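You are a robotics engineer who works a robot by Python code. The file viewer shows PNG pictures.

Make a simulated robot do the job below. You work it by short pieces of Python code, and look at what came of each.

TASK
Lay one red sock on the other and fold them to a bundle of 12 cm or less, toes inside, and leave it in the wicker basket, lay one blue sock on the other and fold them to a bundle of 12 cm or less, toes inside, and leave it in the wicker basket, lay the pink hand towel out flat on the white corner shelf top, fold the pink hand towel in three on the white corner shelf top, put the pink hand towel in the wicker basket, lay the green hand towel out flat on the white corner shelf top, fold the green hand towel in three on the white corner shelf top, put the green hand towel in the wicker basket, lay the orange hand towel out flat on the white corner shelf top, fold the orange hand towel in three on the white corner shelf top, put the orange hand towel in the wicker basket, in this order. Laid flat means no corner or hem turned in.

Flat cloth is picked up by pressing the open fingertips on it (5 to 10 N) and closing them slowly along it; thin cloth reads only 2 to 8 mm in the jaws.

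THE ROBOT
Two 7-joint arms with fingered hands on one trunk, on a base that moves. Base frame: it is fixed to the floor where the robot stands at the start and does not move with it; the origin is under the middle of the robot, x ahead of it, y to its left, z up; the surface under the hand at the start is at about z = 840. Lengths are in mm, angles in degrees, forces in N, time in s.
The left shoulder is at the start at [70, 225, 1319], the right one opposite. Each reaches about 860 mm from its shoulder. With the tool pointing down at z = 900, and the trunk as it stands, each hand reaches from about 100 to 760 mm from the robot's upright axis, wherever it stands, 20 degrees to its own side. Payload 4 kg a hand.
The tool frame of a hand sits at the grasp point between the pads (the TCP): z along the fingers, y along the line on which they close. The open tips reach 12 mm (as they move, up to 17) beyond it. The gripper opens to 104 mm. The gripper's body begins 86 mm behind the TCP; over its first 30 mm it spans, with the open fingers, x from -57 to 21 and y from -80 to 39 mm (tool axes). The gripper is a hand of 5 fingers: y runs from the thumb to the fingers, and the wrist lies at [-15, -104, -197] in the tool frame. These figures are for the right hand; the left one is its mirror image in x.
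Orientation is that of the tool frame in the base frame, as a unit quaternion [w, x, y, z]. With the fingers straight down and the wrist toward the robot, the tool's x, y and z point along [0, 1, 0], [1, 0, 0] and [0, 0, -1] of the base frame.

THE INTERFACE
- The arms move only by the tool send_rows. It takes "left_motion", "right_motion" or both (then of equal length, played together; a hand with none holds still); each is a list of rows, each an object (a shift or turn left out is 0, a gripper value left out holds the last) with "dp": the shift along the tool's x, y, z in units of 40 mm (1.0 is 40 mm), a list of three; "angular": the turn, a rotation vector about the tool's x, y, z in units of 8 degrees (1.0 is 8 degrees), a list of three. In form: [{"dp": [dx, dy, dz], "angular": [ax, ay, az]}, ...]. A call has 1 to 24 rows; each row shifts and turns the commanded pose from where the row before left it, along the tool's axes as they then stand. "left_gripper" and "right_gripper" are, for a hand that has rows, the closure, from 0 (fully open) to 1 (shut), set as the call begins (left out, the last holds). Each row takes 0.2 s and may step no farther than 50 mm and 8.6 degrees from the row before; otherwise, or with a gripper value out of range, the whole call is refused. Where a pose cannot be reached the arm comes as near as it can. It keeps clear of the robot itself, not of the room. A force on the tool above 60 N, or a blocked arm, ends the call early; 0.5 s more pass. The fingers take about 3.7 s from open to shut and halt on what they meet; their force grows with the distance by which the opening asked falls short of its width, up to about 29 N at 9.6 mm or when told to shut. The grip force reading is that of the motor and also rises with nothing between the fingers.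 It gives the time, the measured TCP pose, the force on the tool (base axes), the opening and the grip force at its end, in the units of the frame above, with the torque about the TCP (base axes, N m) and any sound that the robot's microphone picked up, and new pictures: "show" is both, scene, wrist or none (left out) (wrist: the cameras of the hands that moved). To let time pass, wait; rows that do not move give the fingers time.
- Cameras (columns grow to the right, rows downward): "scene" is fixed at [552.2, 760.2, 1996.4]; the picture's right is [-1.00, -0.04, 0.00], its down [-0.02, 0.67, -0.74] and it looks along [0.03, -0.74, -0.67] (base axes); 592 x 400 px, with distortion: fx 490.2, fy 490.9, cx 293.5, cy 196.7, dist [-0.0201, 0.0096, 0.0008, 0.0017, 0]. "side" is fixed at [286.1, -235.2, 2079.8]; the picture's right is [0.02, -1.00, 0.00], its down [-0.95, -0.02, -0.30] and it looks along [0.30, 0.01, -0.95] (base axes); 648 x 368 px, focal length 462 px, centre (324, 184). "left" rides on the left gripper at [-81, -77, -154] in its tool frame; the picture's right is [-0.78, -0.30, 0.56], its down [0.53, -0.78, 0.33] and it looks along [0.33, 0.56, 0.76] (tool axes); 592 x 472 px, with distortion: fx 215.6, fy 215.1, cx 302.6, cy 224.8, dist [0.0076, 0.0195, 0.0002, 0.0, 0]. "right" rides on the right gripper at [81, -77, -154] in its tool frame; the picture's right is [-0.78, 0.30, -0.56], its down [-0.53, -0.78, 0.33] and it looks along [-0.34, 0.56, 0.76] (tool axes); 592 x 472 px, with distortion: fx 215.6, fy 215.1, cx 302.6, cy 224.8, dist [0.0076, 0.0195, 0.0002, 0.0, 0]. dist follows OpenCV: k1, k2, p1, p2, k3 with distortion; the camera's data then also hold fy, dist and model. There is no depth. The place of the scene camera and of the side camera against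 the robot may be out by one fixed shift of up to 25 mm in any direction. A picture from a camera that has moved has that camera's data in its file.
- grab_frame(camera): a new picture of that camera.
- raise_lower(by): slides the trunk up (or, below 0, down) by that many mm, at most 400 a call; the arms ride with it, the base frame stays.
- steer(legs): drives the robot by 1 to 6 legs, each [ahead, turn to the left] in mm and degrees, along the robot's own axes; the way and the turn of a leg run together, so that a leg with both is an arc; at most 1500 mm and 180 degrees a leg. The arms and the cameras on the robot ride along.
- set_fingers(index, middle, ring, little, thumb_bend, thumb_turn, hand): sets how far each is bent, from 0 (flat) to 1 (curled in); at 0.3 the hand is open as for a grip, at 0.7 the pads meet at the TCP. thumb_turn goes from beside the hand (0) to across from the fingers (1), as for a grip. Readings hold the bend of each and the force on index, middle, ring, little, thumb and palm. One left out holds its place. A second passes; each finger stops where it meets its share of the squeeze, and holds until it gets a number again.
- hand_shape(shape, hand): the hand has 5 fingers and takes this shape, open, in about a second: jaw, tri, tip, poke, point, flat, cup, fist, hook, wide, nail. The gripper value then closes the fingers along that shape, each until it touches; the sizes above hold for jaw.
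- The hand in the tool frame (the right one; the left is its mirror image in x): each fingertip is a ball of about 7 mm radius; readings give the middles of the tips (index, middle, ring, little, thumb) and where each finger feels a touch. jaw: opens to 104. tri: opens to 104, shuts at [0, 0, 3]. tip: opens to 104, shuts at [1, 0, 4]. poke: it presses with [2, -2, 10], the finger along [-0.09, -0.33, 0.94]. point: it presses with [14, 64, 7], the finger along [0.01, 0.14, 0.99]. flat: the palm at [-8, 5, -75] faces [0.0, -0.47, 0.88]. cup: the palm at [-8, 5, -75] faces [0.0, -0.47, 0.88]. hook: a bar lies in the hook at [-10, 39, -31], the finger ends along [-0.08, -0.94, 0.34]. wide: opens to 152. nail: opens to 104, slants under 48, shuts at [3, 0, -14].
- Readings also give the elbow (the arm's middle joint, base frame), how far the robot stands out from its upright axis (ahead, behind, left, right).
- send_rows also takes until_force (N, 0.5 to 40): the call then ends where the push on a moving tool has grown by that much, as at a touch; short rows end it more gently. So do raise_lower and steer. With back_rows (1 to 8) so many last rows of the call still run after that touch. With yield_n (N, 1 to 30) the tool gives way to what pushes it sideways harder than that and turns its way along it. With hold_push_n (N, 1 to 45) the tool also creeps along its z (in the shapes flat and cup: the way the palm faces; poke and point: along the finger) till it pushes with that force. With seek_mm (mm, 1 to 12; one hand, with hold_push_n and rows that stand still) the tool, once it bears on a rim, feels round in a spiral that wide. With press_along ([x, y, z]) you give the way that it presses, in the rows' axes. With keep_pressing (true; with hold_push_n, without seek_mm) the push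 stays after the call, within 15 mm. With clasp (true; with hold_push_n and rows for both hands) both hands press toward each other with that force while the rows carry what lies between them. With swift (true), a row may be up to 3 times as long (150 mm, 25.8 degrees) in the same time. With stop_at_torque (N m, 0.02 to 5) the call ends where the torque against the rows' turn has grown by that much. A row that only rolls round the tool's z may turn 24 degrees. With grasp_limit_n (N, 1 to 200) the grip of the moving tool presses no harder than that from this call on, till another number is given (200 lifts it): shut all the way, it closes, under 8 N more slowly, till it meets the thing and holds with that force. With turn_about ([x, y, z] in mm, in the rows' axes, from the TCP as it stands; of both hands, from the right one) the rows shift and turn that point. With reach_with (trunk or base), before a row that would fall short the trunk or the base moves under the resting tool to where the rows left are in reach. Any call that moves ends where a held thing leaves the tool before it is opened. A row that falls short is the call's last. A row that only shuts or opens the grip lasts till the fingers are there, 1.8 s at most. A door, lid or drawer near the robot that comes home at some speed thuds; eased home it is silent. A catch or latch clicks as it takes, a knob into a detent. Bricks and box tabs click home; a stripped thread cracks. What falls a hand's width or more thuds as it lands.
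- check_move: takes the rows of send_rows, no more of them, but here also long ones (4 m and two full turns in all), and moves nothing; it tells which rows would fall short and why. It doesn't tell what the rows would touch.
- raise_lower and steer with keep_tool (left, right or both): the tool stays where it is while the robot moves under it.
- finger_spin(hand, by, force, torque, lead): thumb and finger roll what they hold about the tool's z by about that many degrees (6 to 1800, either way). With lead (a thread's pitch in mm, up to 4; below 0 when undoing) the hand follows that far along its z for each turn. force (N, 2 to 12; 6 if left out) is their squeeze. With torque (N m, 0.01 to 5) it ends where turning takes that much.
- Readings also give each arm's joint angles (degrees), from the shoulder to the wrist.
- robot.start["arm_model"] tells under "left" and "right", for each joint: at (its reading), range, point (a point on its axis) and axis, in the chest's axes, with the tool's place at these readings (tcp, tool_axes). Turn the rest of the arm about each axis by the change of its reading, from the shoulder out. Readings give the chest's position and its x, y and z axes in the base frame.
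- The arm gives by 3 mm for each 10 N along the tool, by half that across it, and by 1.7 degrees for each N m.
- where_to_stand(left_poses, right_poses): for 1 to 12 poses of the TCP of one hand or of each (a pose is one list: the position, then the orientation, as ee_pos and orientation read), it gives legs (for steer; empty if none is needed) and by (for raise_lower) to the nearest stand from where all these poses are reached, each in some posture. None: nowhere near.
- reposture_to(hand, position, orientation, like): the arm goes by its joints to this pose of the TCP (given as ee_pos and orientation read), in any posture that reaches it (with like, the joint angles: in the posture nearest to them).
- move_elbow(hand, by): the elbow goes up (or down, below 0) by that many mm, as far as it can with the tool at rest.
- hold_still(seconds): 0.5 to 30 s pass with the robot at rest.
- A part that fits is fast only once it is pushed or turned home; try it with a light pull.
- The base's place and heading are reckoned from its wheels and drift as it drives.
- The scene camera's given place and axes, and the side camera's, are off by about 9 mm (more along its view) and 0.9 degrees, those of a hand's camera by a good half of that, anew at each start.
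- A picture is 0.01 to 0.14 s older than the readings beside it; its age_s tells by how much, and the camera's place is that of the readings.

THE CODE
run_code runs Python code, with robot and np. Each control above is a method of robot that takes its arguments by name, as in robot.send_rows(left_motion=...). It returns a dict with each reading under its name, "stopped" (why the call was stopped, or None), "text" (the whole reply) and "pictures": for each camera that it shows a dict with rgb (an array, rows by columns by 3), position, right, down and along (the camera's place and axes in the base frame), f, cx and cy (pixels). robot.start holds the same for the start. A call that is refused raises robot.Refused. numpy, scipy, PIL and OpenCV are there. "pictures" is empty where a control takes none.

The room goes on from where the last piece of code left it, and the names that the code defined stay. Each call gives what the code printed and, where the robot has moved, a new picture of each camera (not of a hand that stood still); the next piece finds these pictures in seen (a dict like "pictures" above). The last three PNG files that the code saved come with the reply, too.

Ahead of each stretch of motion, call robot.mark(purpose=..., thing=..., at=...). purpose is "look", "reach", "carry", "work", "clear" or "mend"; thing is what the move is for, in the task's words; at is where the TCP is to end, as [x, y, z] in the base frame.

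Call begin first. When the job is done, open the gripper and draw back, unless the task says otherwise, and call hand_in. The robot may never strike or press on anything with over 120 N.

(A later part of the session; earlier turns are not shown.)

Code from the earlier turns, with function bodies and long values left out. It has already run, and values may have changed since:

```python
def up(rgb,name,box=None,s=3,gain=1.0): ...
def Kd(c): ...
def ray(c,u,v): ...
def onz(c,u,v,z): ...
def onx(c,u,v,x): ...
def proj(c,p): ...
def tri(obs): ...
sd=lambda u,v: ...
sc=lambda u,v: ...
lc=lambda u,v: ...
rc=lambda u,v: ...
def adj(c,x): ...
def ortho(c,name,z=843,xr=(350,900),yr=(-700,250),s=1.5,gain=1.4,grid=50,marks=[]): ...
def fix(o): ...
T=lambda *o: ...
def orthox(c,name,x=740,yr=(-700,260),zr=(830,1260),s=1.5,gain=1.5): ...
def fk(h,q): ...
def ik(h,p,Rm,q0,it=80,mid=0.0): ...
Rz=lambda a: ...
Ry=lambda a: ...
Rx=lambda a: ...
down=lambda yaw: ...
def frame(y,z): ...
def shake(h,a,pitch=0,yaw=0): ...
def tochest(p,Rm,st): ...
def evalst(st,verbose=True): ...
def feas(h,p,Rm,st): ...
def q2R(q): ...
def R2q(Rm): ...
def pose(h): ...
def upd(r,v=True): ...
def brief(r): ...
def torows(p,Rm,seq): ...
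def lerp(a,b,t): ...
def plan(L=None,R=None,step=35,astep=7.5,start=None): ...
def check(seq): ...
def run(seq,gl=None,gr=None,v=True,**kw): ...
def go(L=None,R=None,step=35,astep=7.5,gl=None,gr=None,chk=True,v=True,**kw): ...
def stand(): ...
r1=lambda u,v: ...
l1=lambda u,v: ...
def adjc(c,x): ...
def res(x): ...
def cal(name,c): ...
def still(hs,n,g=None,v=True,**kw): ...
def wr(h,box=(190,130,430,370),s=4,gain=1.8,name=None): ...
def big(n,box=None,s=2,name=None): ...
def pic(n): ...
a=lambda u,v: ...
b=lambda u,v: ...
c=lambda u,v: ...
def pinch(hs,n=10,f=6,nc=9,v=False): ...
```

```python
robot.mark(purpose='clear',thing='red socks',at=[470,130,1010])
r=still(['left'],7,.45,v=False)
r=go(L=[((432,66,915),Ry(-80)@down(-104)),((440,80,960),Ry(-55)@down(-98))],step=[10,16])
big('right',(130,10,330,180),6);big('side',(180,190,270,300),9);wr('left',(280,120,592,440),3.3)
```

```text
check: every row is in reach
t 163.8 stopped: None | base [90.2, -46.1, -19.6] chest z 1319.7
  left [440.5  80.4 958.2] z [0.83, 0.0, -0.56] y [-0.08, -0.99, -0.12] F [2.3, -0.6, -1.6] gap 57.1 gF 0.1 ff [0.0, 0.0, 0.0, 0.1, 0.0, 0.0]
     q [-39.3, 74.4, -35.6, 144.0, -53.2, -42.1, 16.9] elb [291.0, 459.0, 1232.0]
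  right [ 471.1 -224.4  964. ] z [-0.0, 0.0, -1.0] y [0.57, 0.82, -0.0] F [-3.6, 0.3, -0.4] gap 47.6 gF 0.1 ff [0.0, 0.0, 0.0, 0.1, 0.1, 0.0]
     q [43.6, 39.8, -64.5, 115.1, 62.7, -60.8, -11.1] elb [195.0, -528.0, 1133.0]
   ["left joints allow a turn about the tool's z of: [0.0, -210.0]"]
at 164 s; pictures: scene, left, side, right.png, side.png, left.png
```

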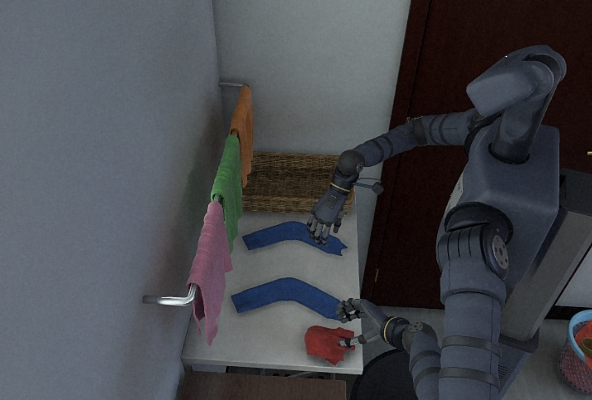

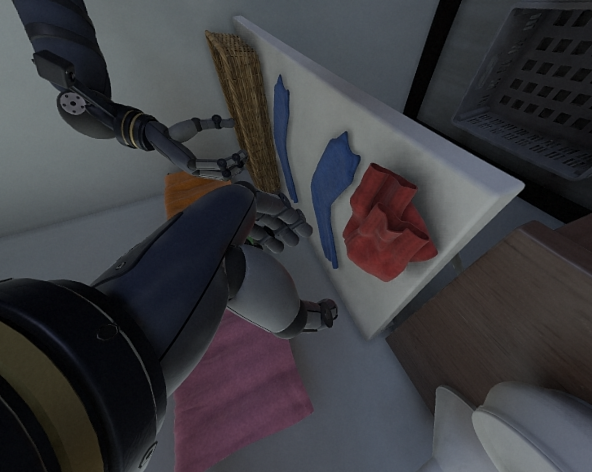

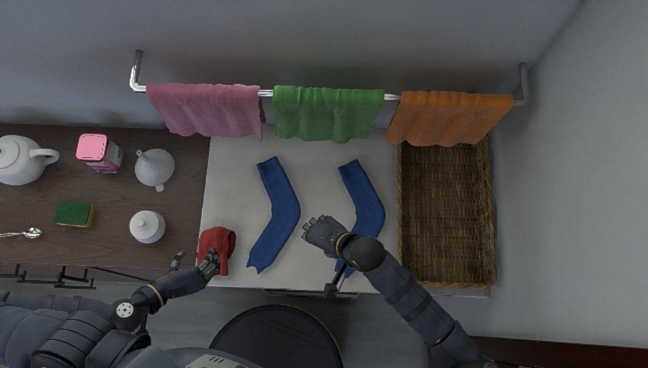

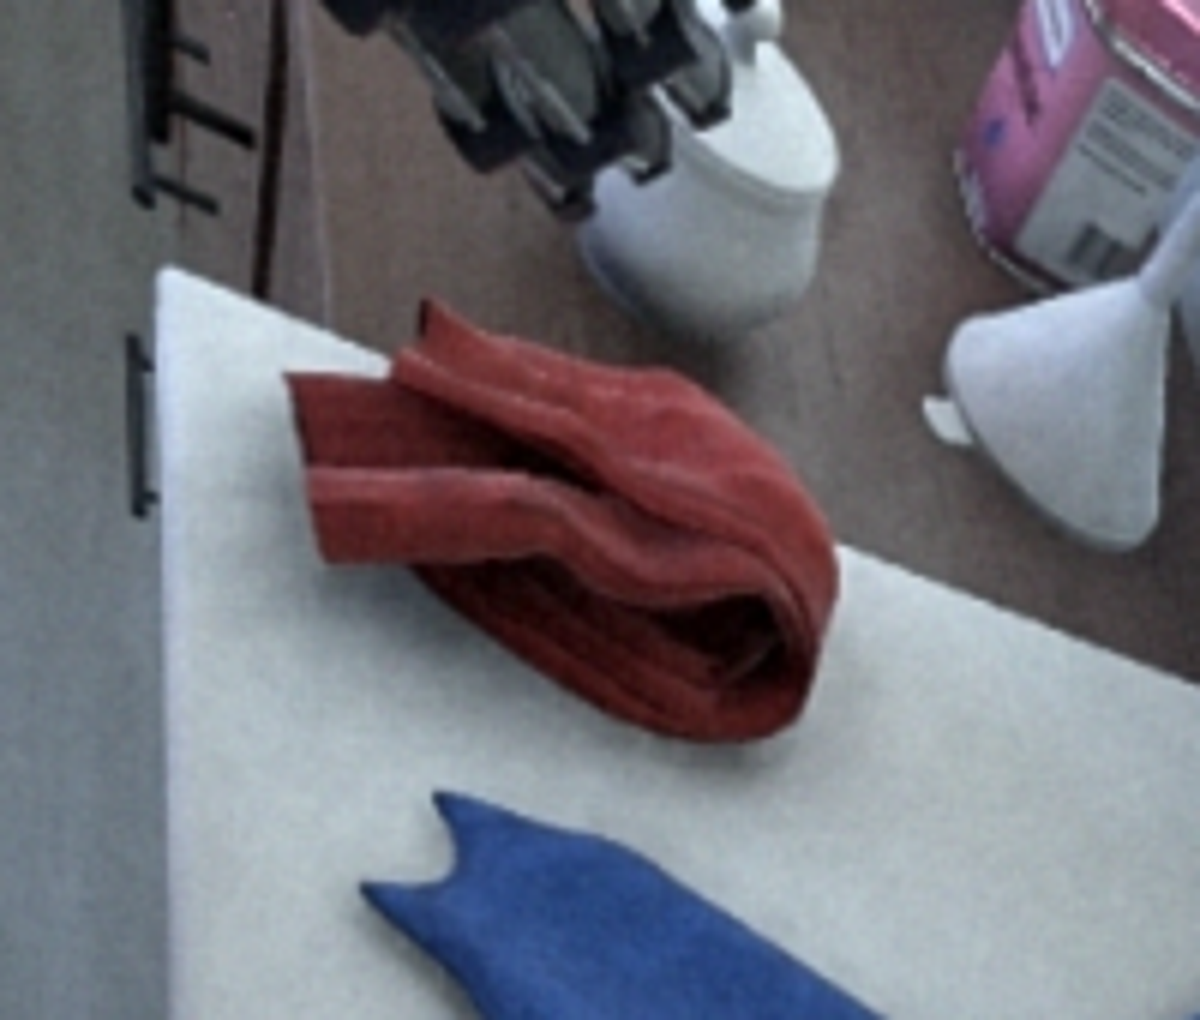

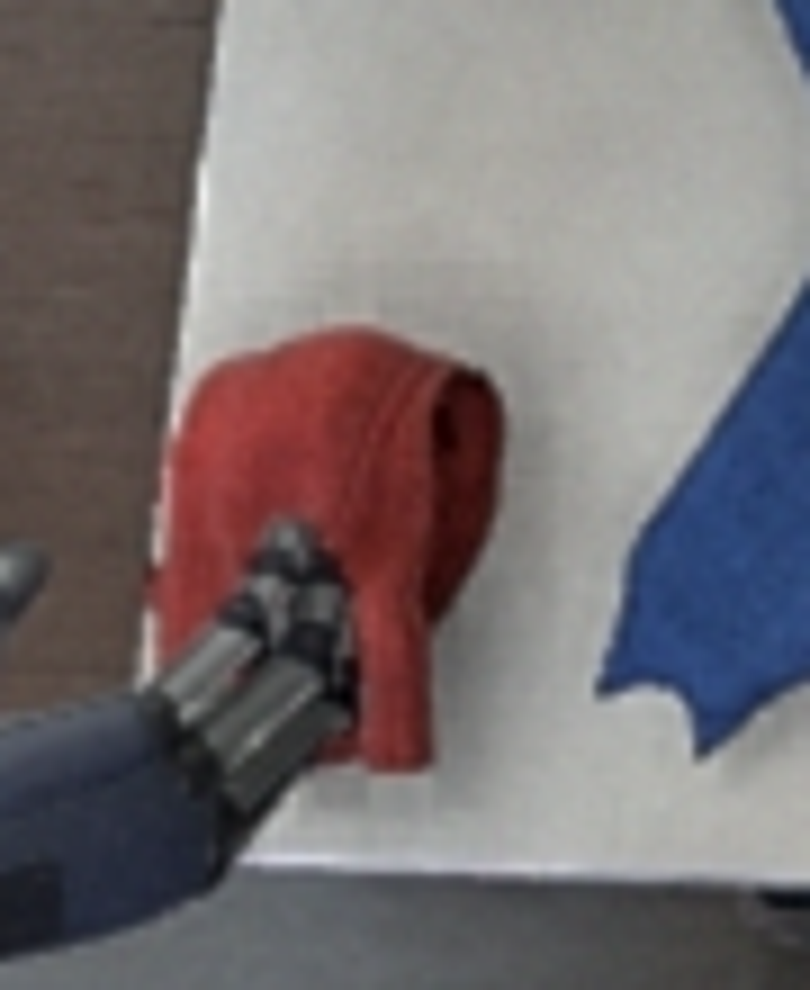

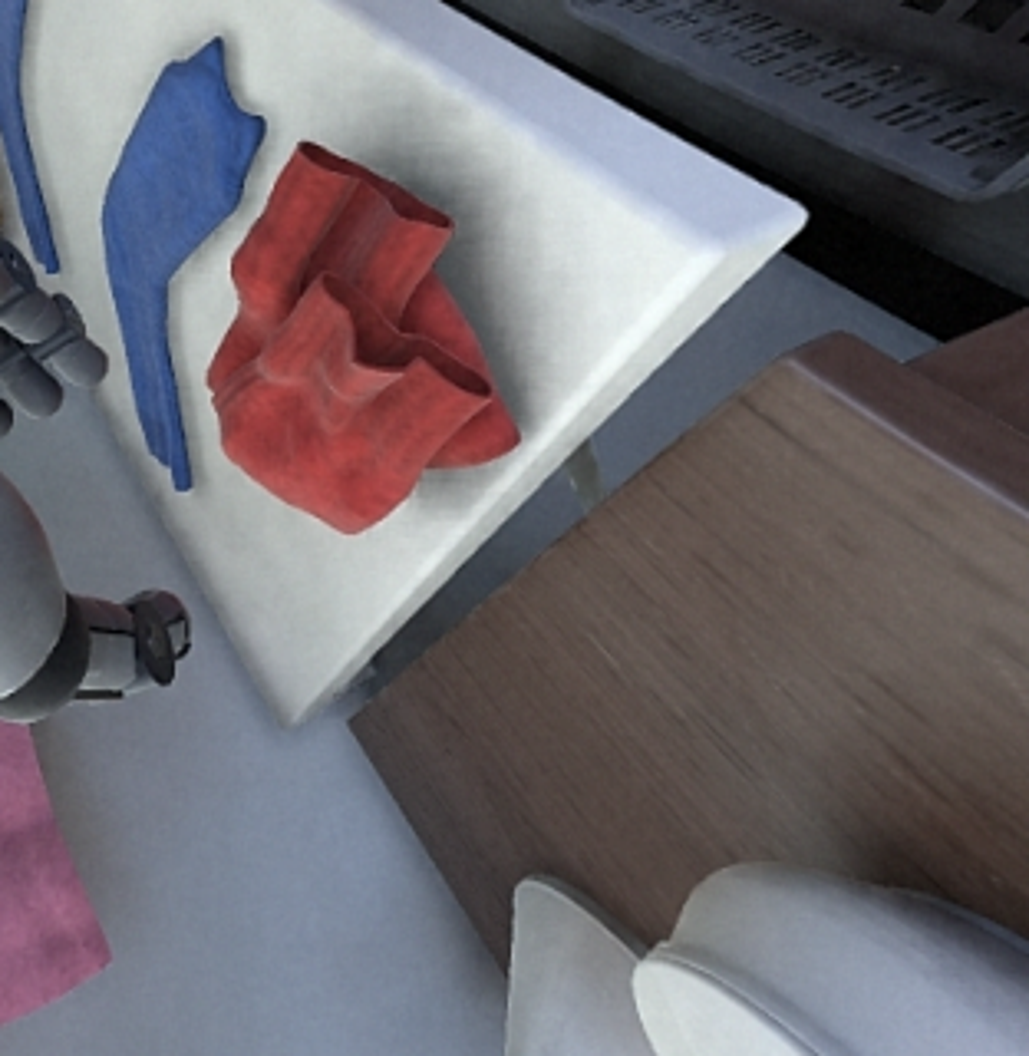

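```python
cl=pic('left');cr=pic('right');cs=pic('side');cc=pic('scene')
def cropper(c,box,s): return lambda u,v:(c,box[0]+(u+.5)/s-.5,box[1]+(v+.5)/s-.5)
a=cropper(cl,(280,120),3.3);b=cropper(cr,(130,10),6);c=cropper(cs,(180,190),9)
print('r2 cuff right',tri([a(302,143),b(324,563),c(432,768)]))
print('r2 cuff left',tri([a(452,226),b(286,374)]))
print('r1 cuff left',tri([a(490,392),b(425,300)]),'r1 cuff right',tri([a(325,272),b(398,352)]))
print('toe fold left',tri([a(521,440),c(148,590)]))
for uv in[(360,325),(215,365),(490,380),(505,440),(172,450)]: print(uv,onz(*c(*uv),862))
big('scene',(290,310,370,375),13)
```

```text
r2 cuff right (array([408.2,  19.6, 858.5]), [3.2, 2.4, 3.1])
r2 cuff left (array([404.8,  73.2, 854.5]), [0.2, 0.2])
r1 cuff left (array([434.6, 106.1, 860.4]), [1.7, 1.7]) r1 cuff right (array([422.5,  60.7, 879.5]), [1.2, 1.2])
toe fold left (array([457.6, 112.9, 843.3]), [0.4, 0.4])
(360, 325) [535.9  52.4 862. ]
(215, 365) [522.8  94.9 862. ]
(490, 380) [519.9  11.9 862. ]
(505, 440) [501.8   6.  862. ]
(172, 450) [496.8 105.2 862. ]
at 164 s; pictures: scene.png
```

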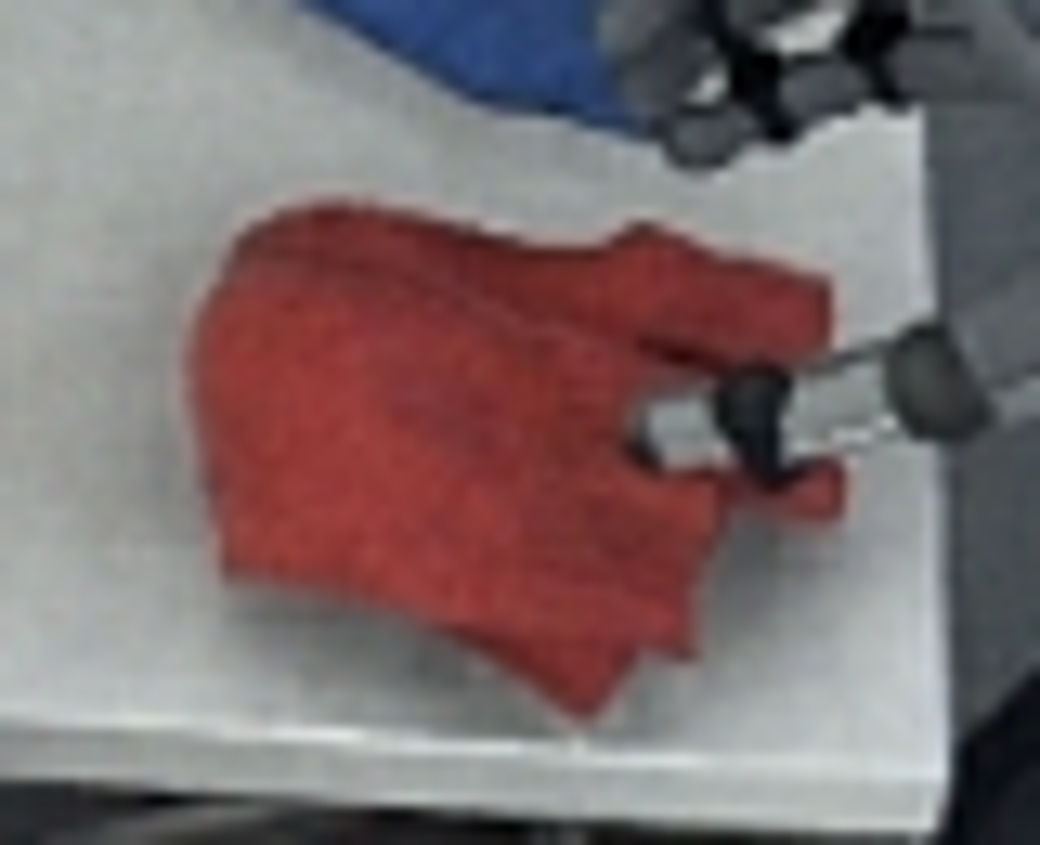

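```python
robot.mark(purpose='mend',thing='red socks',at=[630,58,866])
r=go(L=[((405,52,905),Ry(-72)@down(-96)),((409,47,869),Ry(-72)@down(-92))],step=[20,12],gl=.45,v=True)
big('right',(130,10,330,180),6,'r0.png');wr('left')
```

```text
check: every row is in reach
t 165.9 stopped: None | base [90.2, -46.1, -19.6] chest z 1319.7
  left [408.3  46.1 869.3] z [0.95, -0.01, -0.3] y [-0.02, -1.0, -0.03] F [1.3, -1.7, -2.6] gap 57.1 gF 0.1 ff [0.0, 0.0, 0.1, 0.0, 0.1, 0.0]
     q [-35.5, 47.3, -47.0, 116.1, -101.9, -42.6, 37.9] elb [193.0, 407.0, 1121.0]
  right [ 470.8 -224.2  964.2] z [-0.0, 0.0, -1.0] y [0.57, 0.82, 0.0] F [-2.6, 1.1, -0.3] gap 47.6 gF 0.1 ff [0.0, 0.1, 0.0, 0.0, 0.0, 0.1]
     q [43.6, 39.8, -64.5, 115.1, 62.7, -60.8, -11.1] elb [195.0, -528.0, 1134.0]
   ["left joints allow a turn about the tool's z of: [180.0, -150.0]"]
at 166 s; pictures: scene, left, side, r0.png, left.png
```

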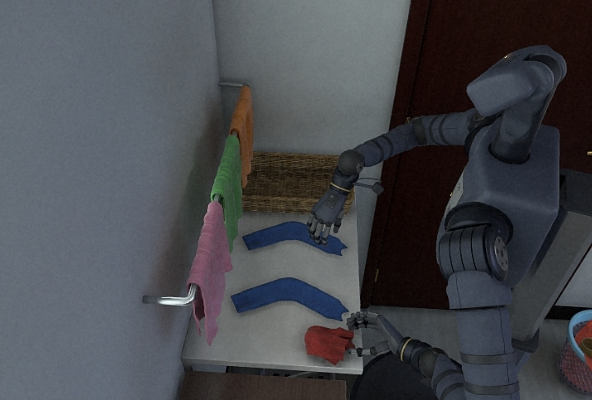

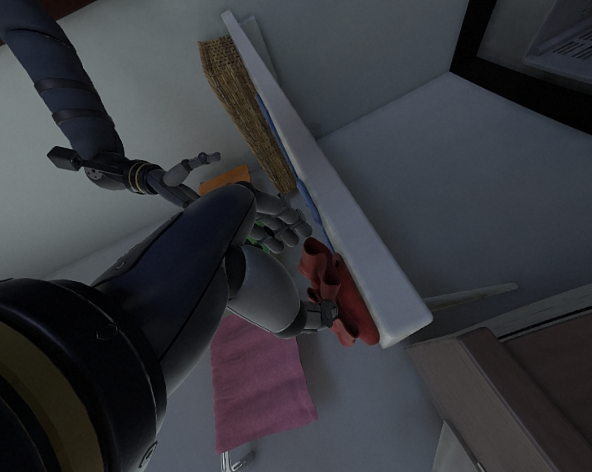

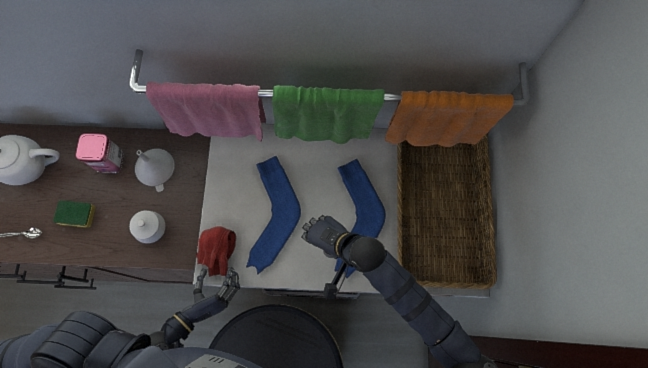

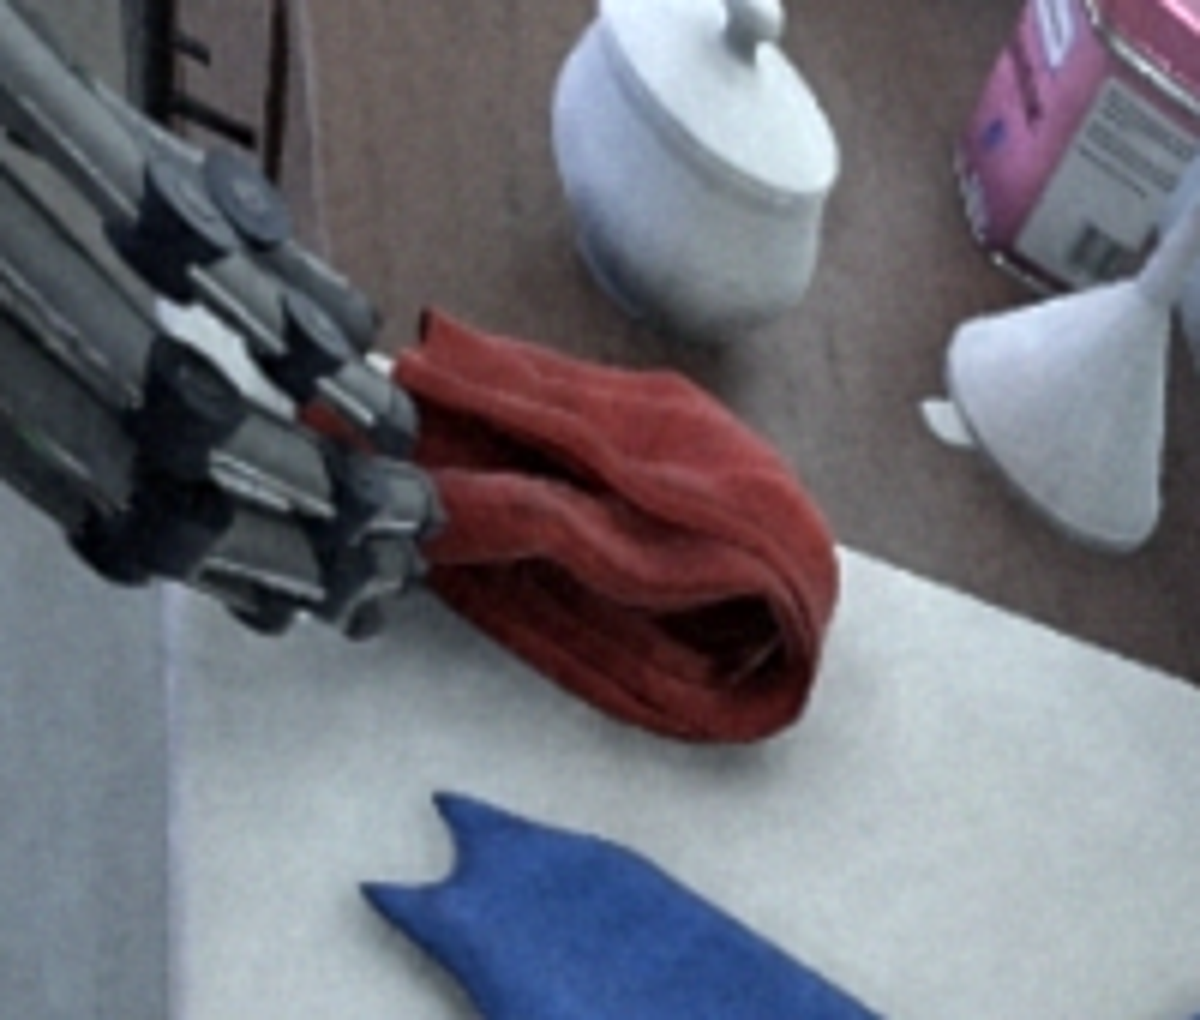

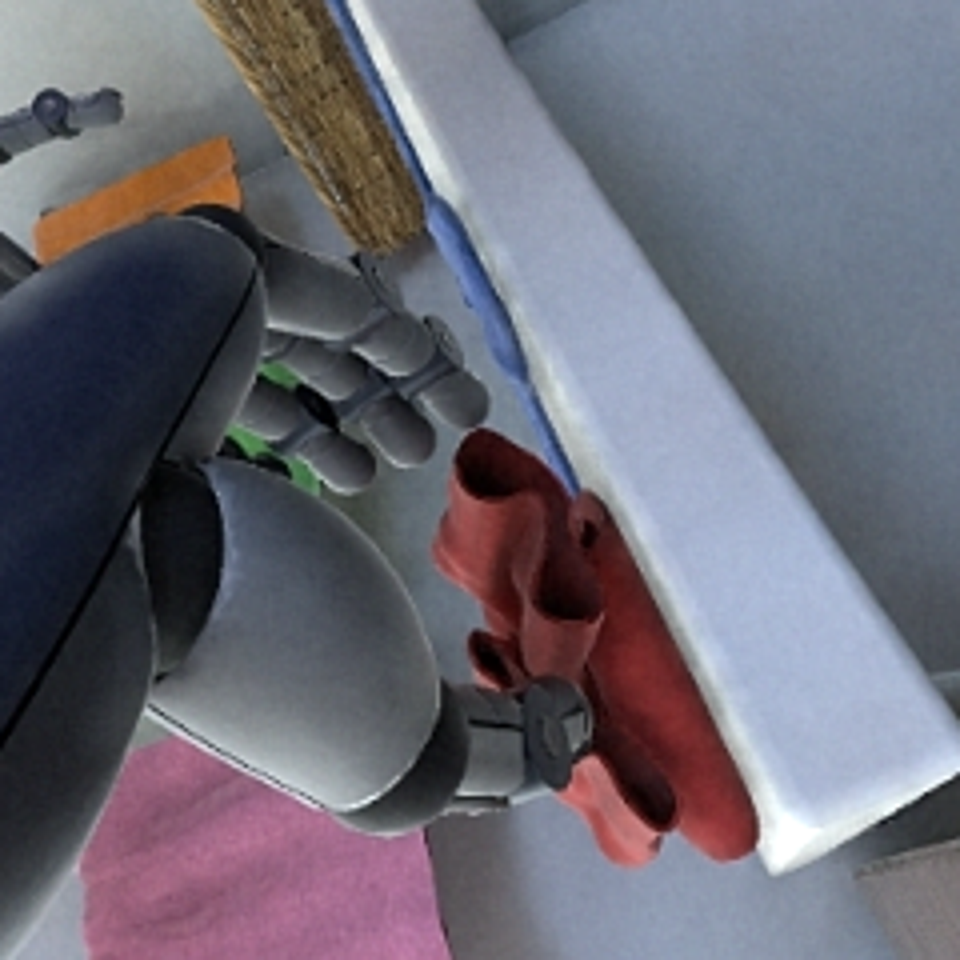

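```python
r=go(L=[((414,46,867),None)],step=6,v=False,gl=.55)
r=still(['left'],9,1.0,v=False)
r=go(L=[((425,47,900),Ry(-70)@down(-92)),((470,50,942),Ry(-60)@down(-92)),((535,54,955),Ry(-42)@down(-90))],step=[12,16,18])
big('right',(130,10,380,200),4.8)
```

```text
check: every row is in reach
check: every row is in reach
t 172.4 stopped: None | base [90.2, -46.1, -19.6] chest z 1319.7
  left [535.3  55.1 954.9] z [0.67, -0.0, -0.75] y [0.01, -1.0, 0.01] F [1.0, 0.5, -1.9] gap 0.0 gF 28.6 ff [0.0, 0.0, 0.0, 0.1, 0.0, 0.0]
     q [-7.8, 74.6, -39.2, 136.2, -4.8, -32.0, 6.3] elb [340.0, 442.0, 1219.0]
  right [ 470.5 -224.1  964.4] z [-0.0, 0.0, -1.0] y [0.57, 0.82, 0.0] F [-3.0, 1.2, -0.9] gap 47.6 gF 0.1 ff [0.0, 0.0, 0.1, 0.0, 0.0, 0.0]
     q [43.6, 39.8, -64.5, 115.1, 62.7, -60.8, -11.1] elb [195.0, -528.0, 1134.0]
   ["left joints allow a turn about the tool's z of: [200.0, -110.0]"]
at 173 s; pictures: scene, left, side, right.png
```

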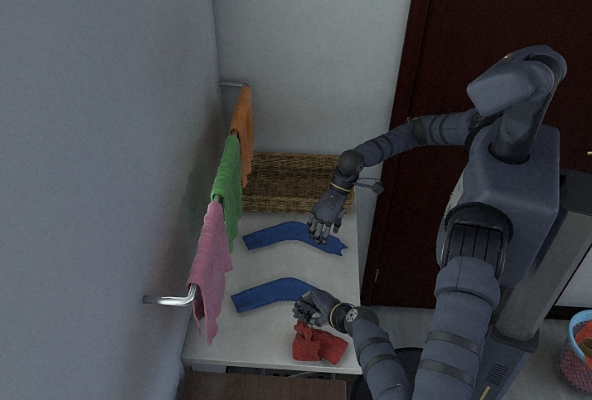

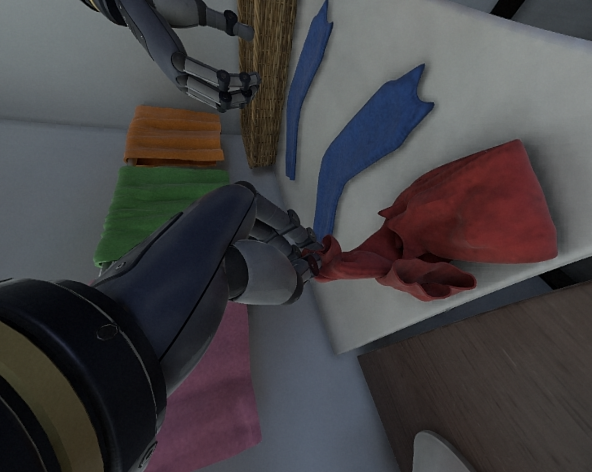

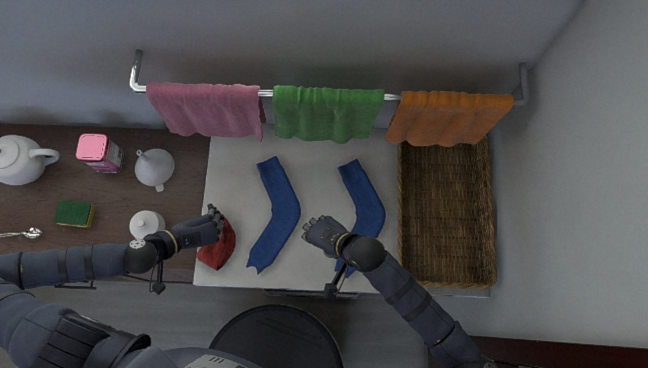

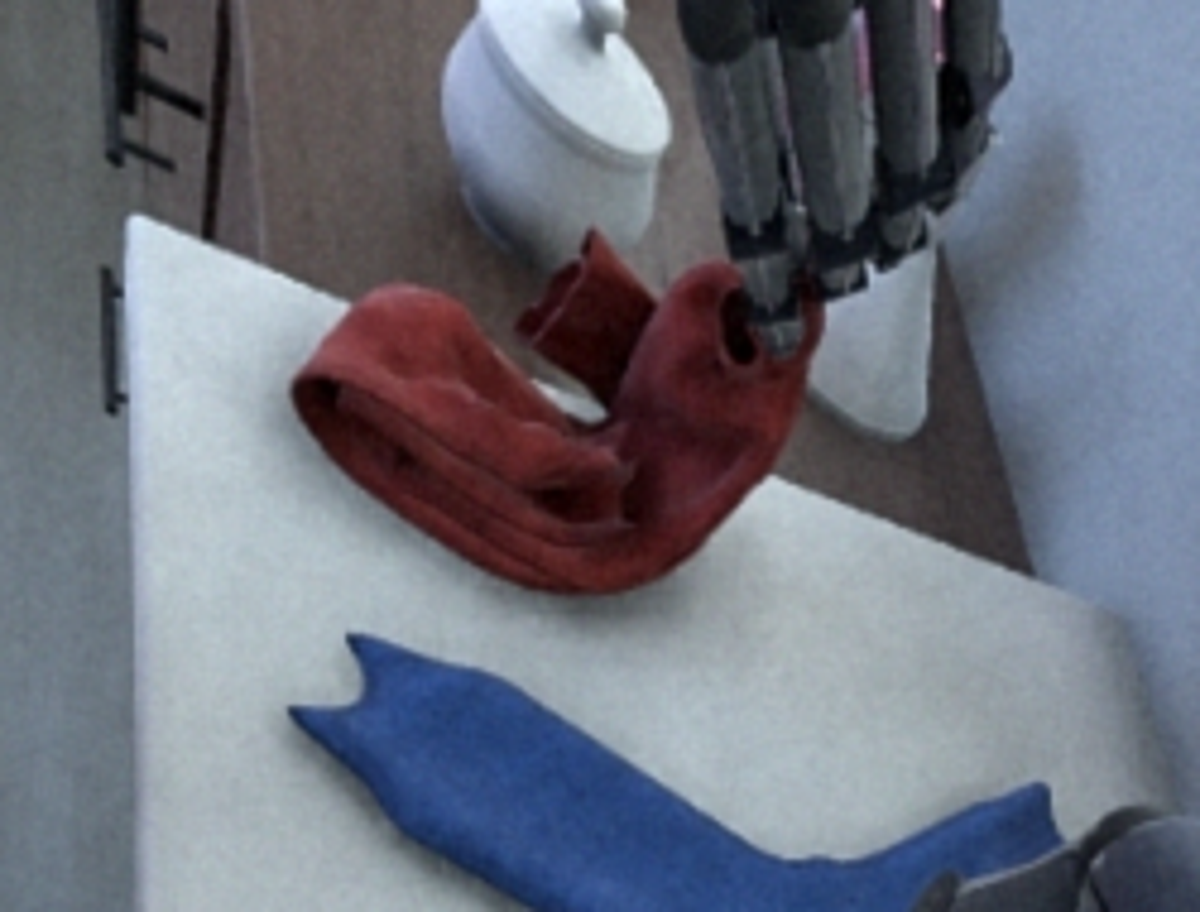

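```python
r=go(L=[((535,85,950),Ry(-40)@down(-88)),((575,100,930),Ry(-28)@down(-84)),((615,95,895),Ry(-15)@down(-80))],step=13)
big('right',(130,10,380,200),4.8);wr('left',(260,150,592,440),3.5)
```

```text
check: every row is in reach
t 175.7 stopped: None | base [90.2, -46.1, -19.6] chest z 1319.7
  left [615.8  94.7 894.4] z [0.26, 0.01, -0.96] y [0.17, -0.99, 0.04] F [2.3, 2.1, 0.8] gap 0.0 gF 29.5 ff [0.0, 0.1, 0.0, 0.1, 0.1, 0.1]
     q [24.8, 73.1, -59.0, 108.6, 72.5, -24.1, -36.6] elb [391.0, 420.0, 1222.0]
  right [ 470.8 -224.2  964.3] z [-0.0, 0.0, -1.0] y [0.57, 0.82, 0.0] F [-3.6, 0.8, -1.4] gap 47.6 gF 0.0 ff [0.0, 0.0, 0.0, 0.0, 0.0, 0.1]
     q [43.6, 39.8, -64.5, 115.1, 62.7, -60.8, -11.1] elb [195.0, -528.0, 1134.0]
   ["left joints allow a turn about the tool's z of: [210.0, 0.0]"]
at 176 s; pictures: scene, left, side, right.png, left.png
```

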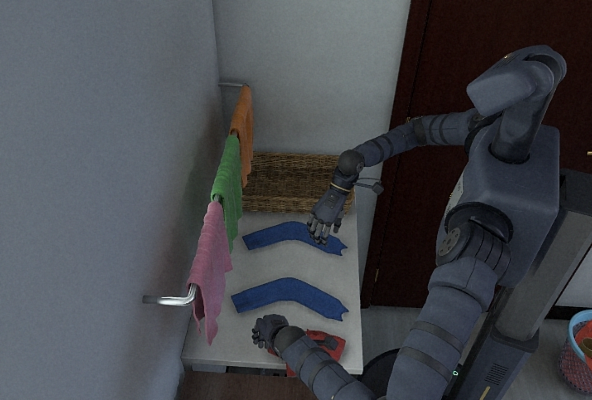

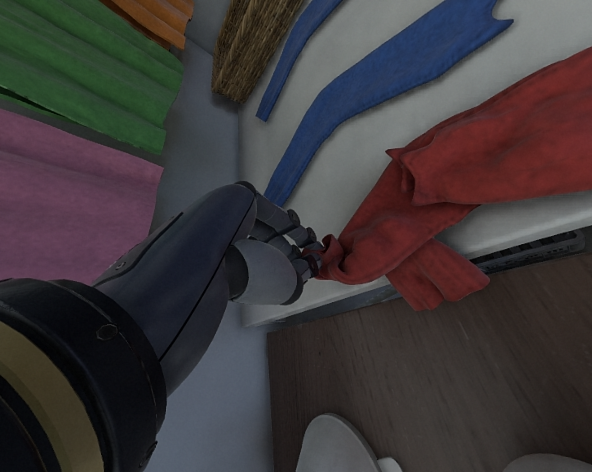

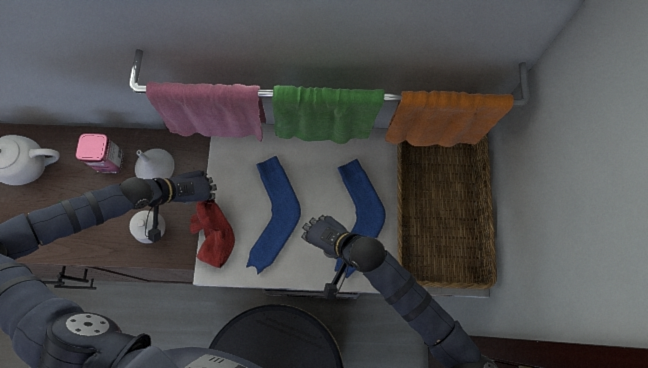

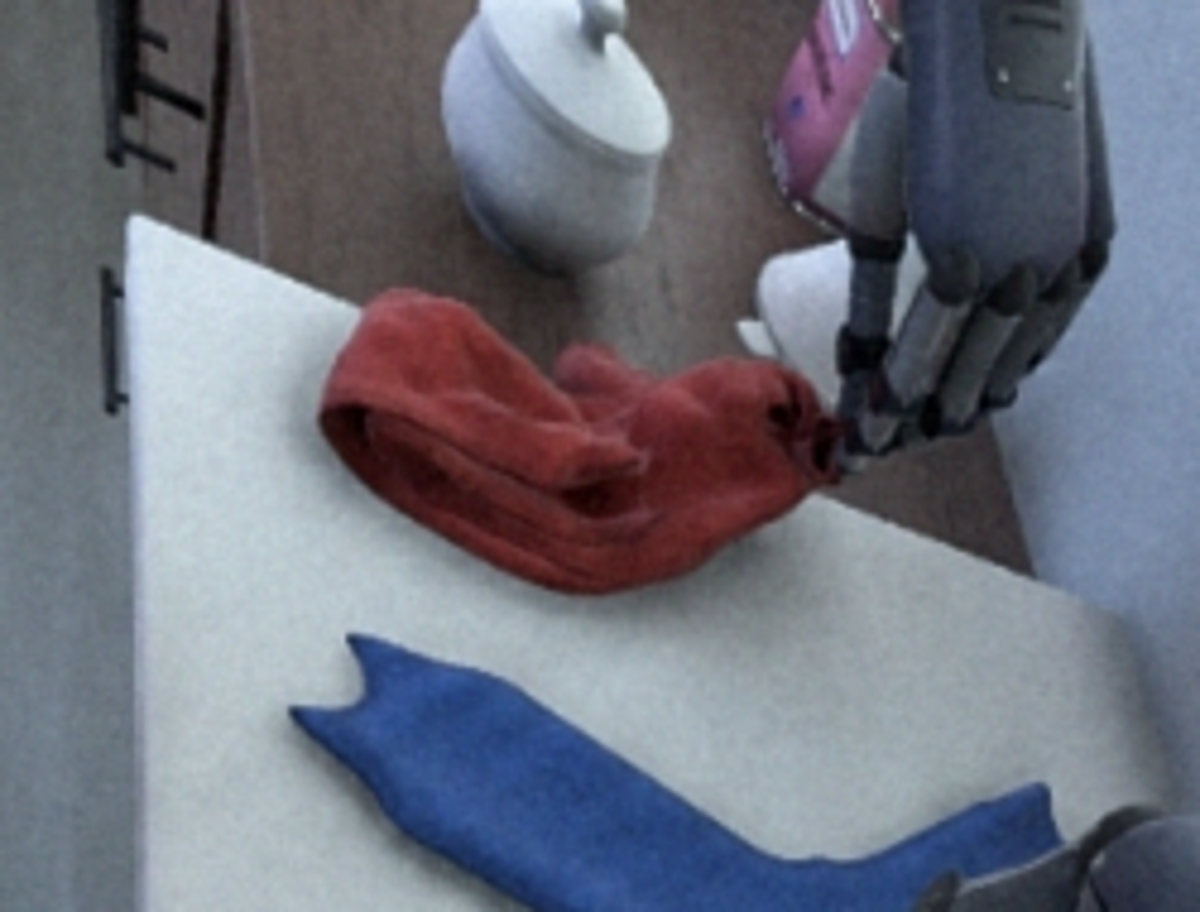

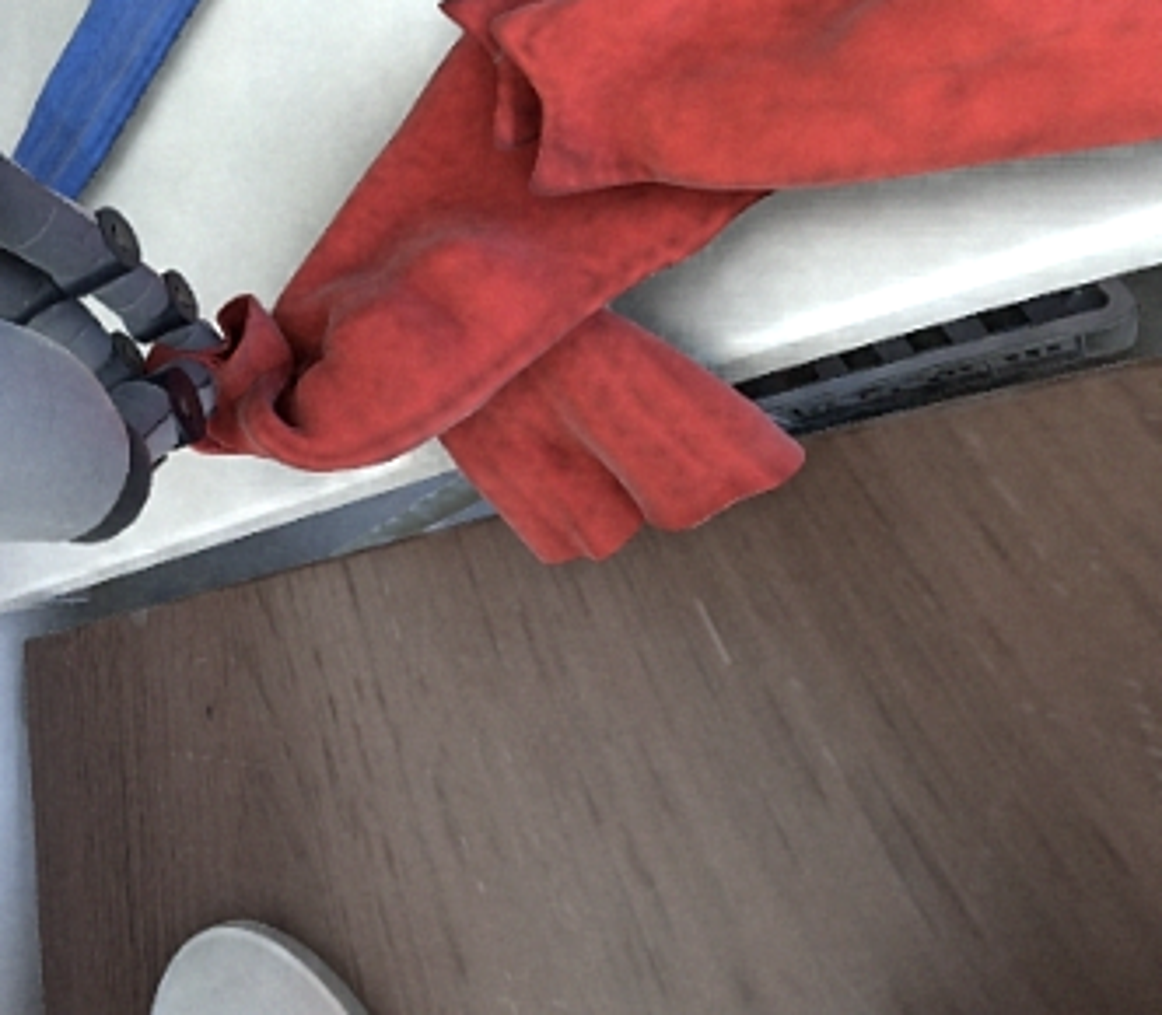

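```python
r=go(L=[((640,82,872),Ry(-5)@down(-78))],step=12,v=False)
r=still(['left'],4,.62,v=False)
r=go(L=[((635,82,910),down(-70)),((520,76,935),down(-45)),((470,70,925),down(-30))],step=[14,28,20])
ortho(pic('left'),'o1.png',z=858,xr=(390,690),yr=(-30,170),s=4,gain=1.8,grid=20)
big('right',(130,10,380,200),4.8)
```

```text
check: every row is in reach
check: every row is in reach
t 181.0 stopped: None | base [90.2, -46.1, -19.6] chest z 1319.8
  left [470.1  69.5 926.1] z [0.0, -0.0, -1.0] y [0.87, -0.5, 0.0] F [1.8, 0.9, -0.7] gap 41.0 gF 0.1 ff [0.1, 0.0, 0.1, 0.0, 0.0, 0.1]
     q [4.0, 73.1, -54.2, 141.4, 3.4, -59.3, 70.4] elb [356.0, 432.0, 1210.0]
  right [ 470.5 -224.2  964.4] z [-0.0, 0.0, -1.0] y [0.57, 0.82, 0.0] F [-3.3, 0.1, -1.2] gap 47.6 gF 0.2 ff [0.0, 0.0, 0.1, 0.0, 0.1, 0.0]
     q [43.6, 39.8, -64.5, 115.0, 62.7, -60.8, -11.1] elb [195.0, -528.0, 1134.0]
   ["left joints allow a turn about the tool's z of: [40.0, -60.0]"]
at 181 s; pictures: scene, left, side, o1.png, right.png
```

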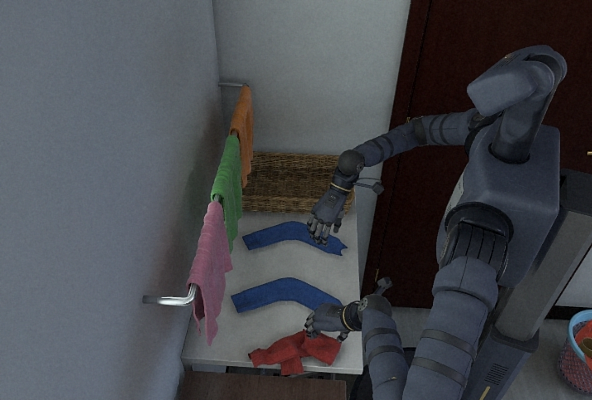

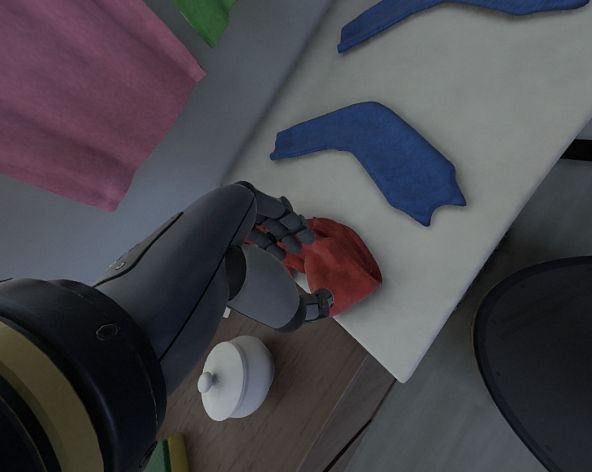

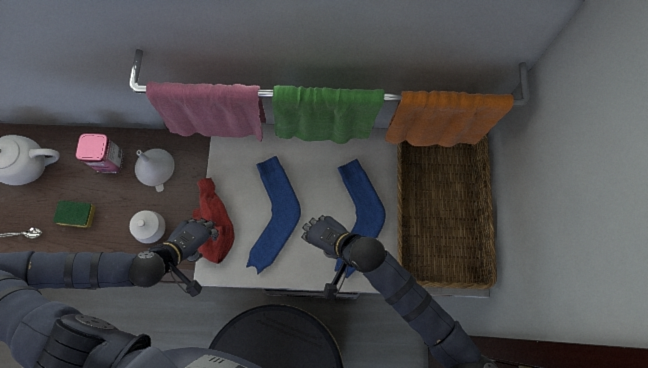

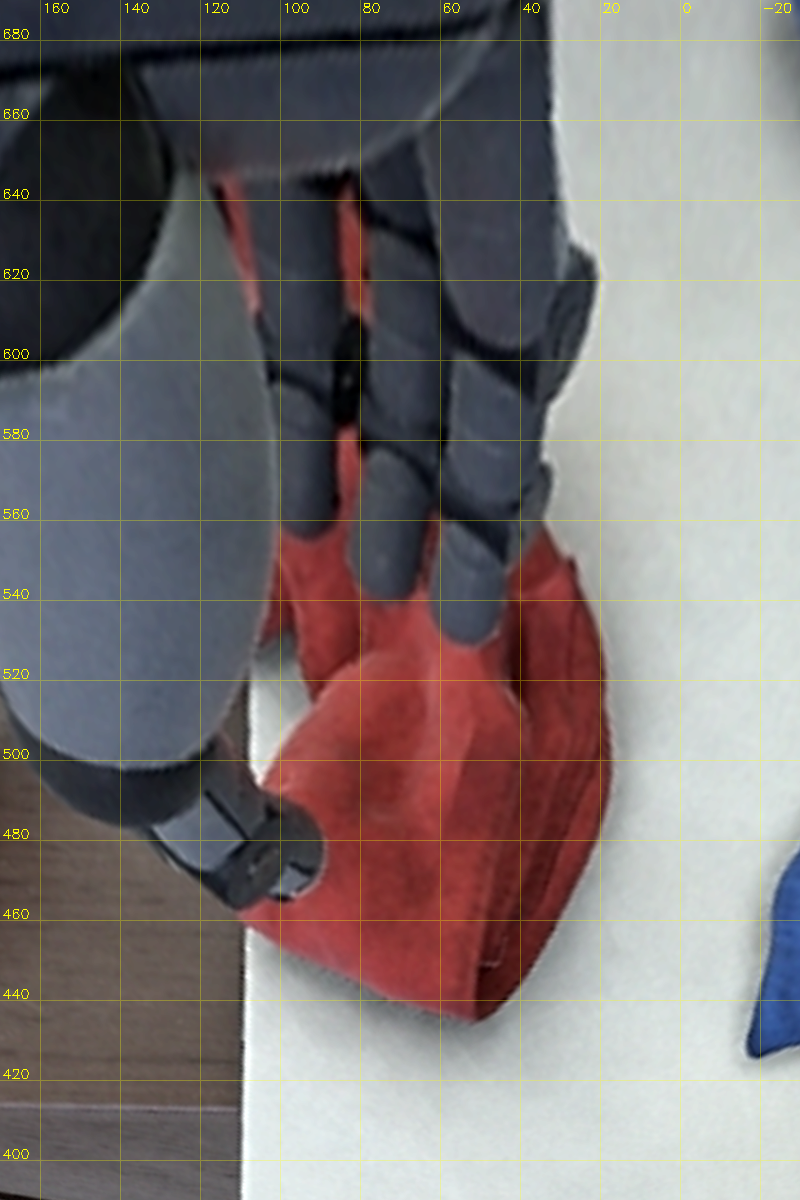

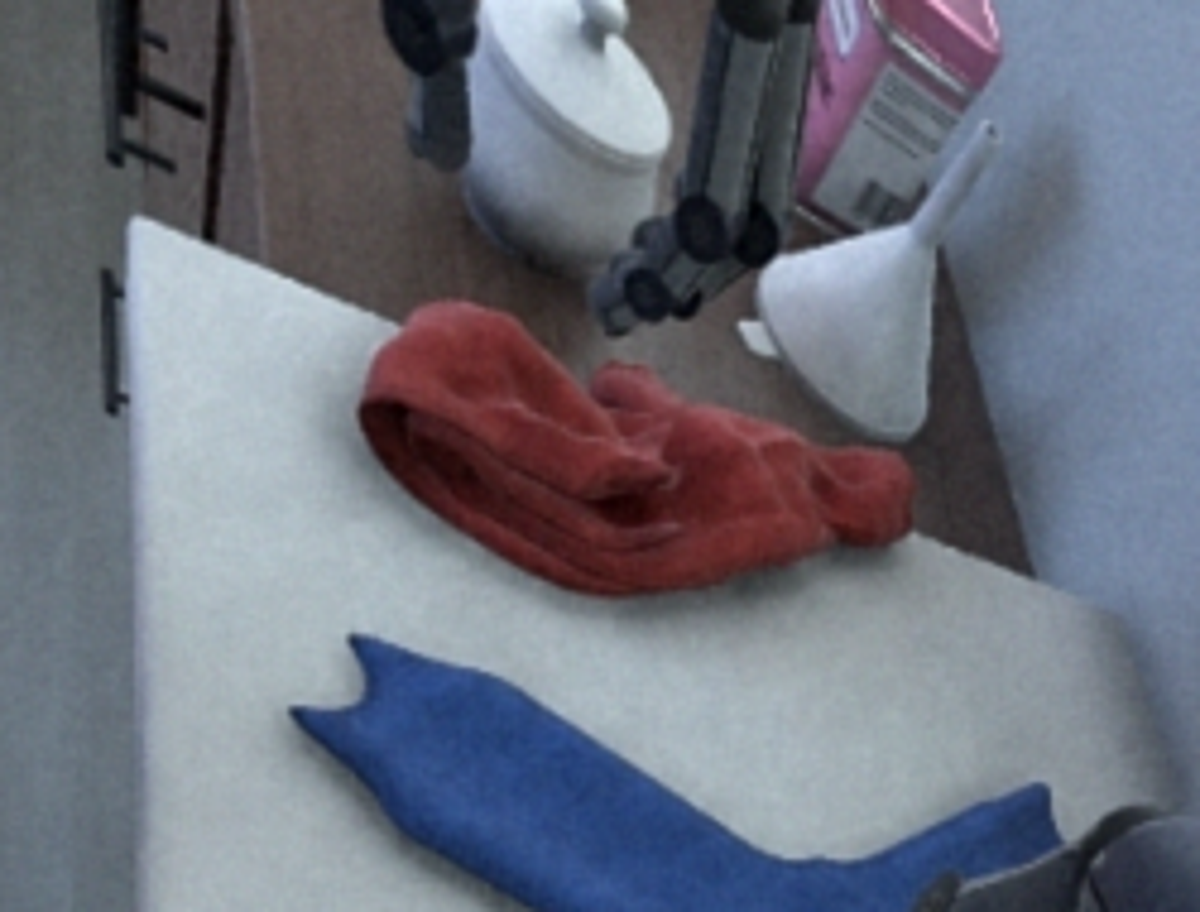

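```python
robot.mark(purpose='mend',thing='red socks',at=[540,45,885])
r=go(L=[((452,70,872),down(-22))],step=18,v=False)
pinch(['left'],nc=10)
r=go(L=[((456,66,890),down(-22)),((510,45,990),Ry(15)@down(-15)),((585,30,1085),Ry(25)@down(-5))],step=[12,20,20])
r=upd(robot.hold_still(seconds=1.0),False)
big('right',(200,0,440,200),5);big('scene',(230,250,350,375),8);wr('left',(260,130,520,390),4)
```

```text
check: every row is in reach
pressed [([452.2, 70.5, 859.2], [0.9, 1.2, 4.3])]
shut [([-5.7, 4.4, 4.4], [6.8, 3.1, 3.6], [-1.4, -10.3, 3.6])]
check: every row is in reach
t 194.2 stopped: None | base [90.2, -46.1, -19.6] chest z 1319.8
  left [ 585.5   29.7 1081.8] z [-0.42, 0.01, -0.91] y [0.9, -0.08, -0.42] F [2.1, 1.8, 1.1] gap 0.0 gF 29.1 ff [0.0, 0.1, 0.0, 0.0, 0.0, 0.0]
     q [50.8, 52.9, -44.9, 119.9, 64.4, -105.1, 67.1] elb [481.0, 328.0, 1198.0]
  right [ 470.8 -224.2  964.3] z [-0.0, 0.0, -1.0] y [0.57, 0.82, 0.0] F [-3.1, 0.2, 0.5] gap 47.6 gF 0.2 ff [0.1, 0.0, 0.0, 0.1, 0.0, 0.0]
     q [43.6, 39.8, -64.5, 115.0, 62.7, -60.7, -11.1] elb [195.0, -528.0, 1134.0]
   ["left joints allow a turn about the tool's z of: [210.0, -130.0]"]
at 196 s; pictures: scene, left, side, right.png, scene.png, left.png
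```

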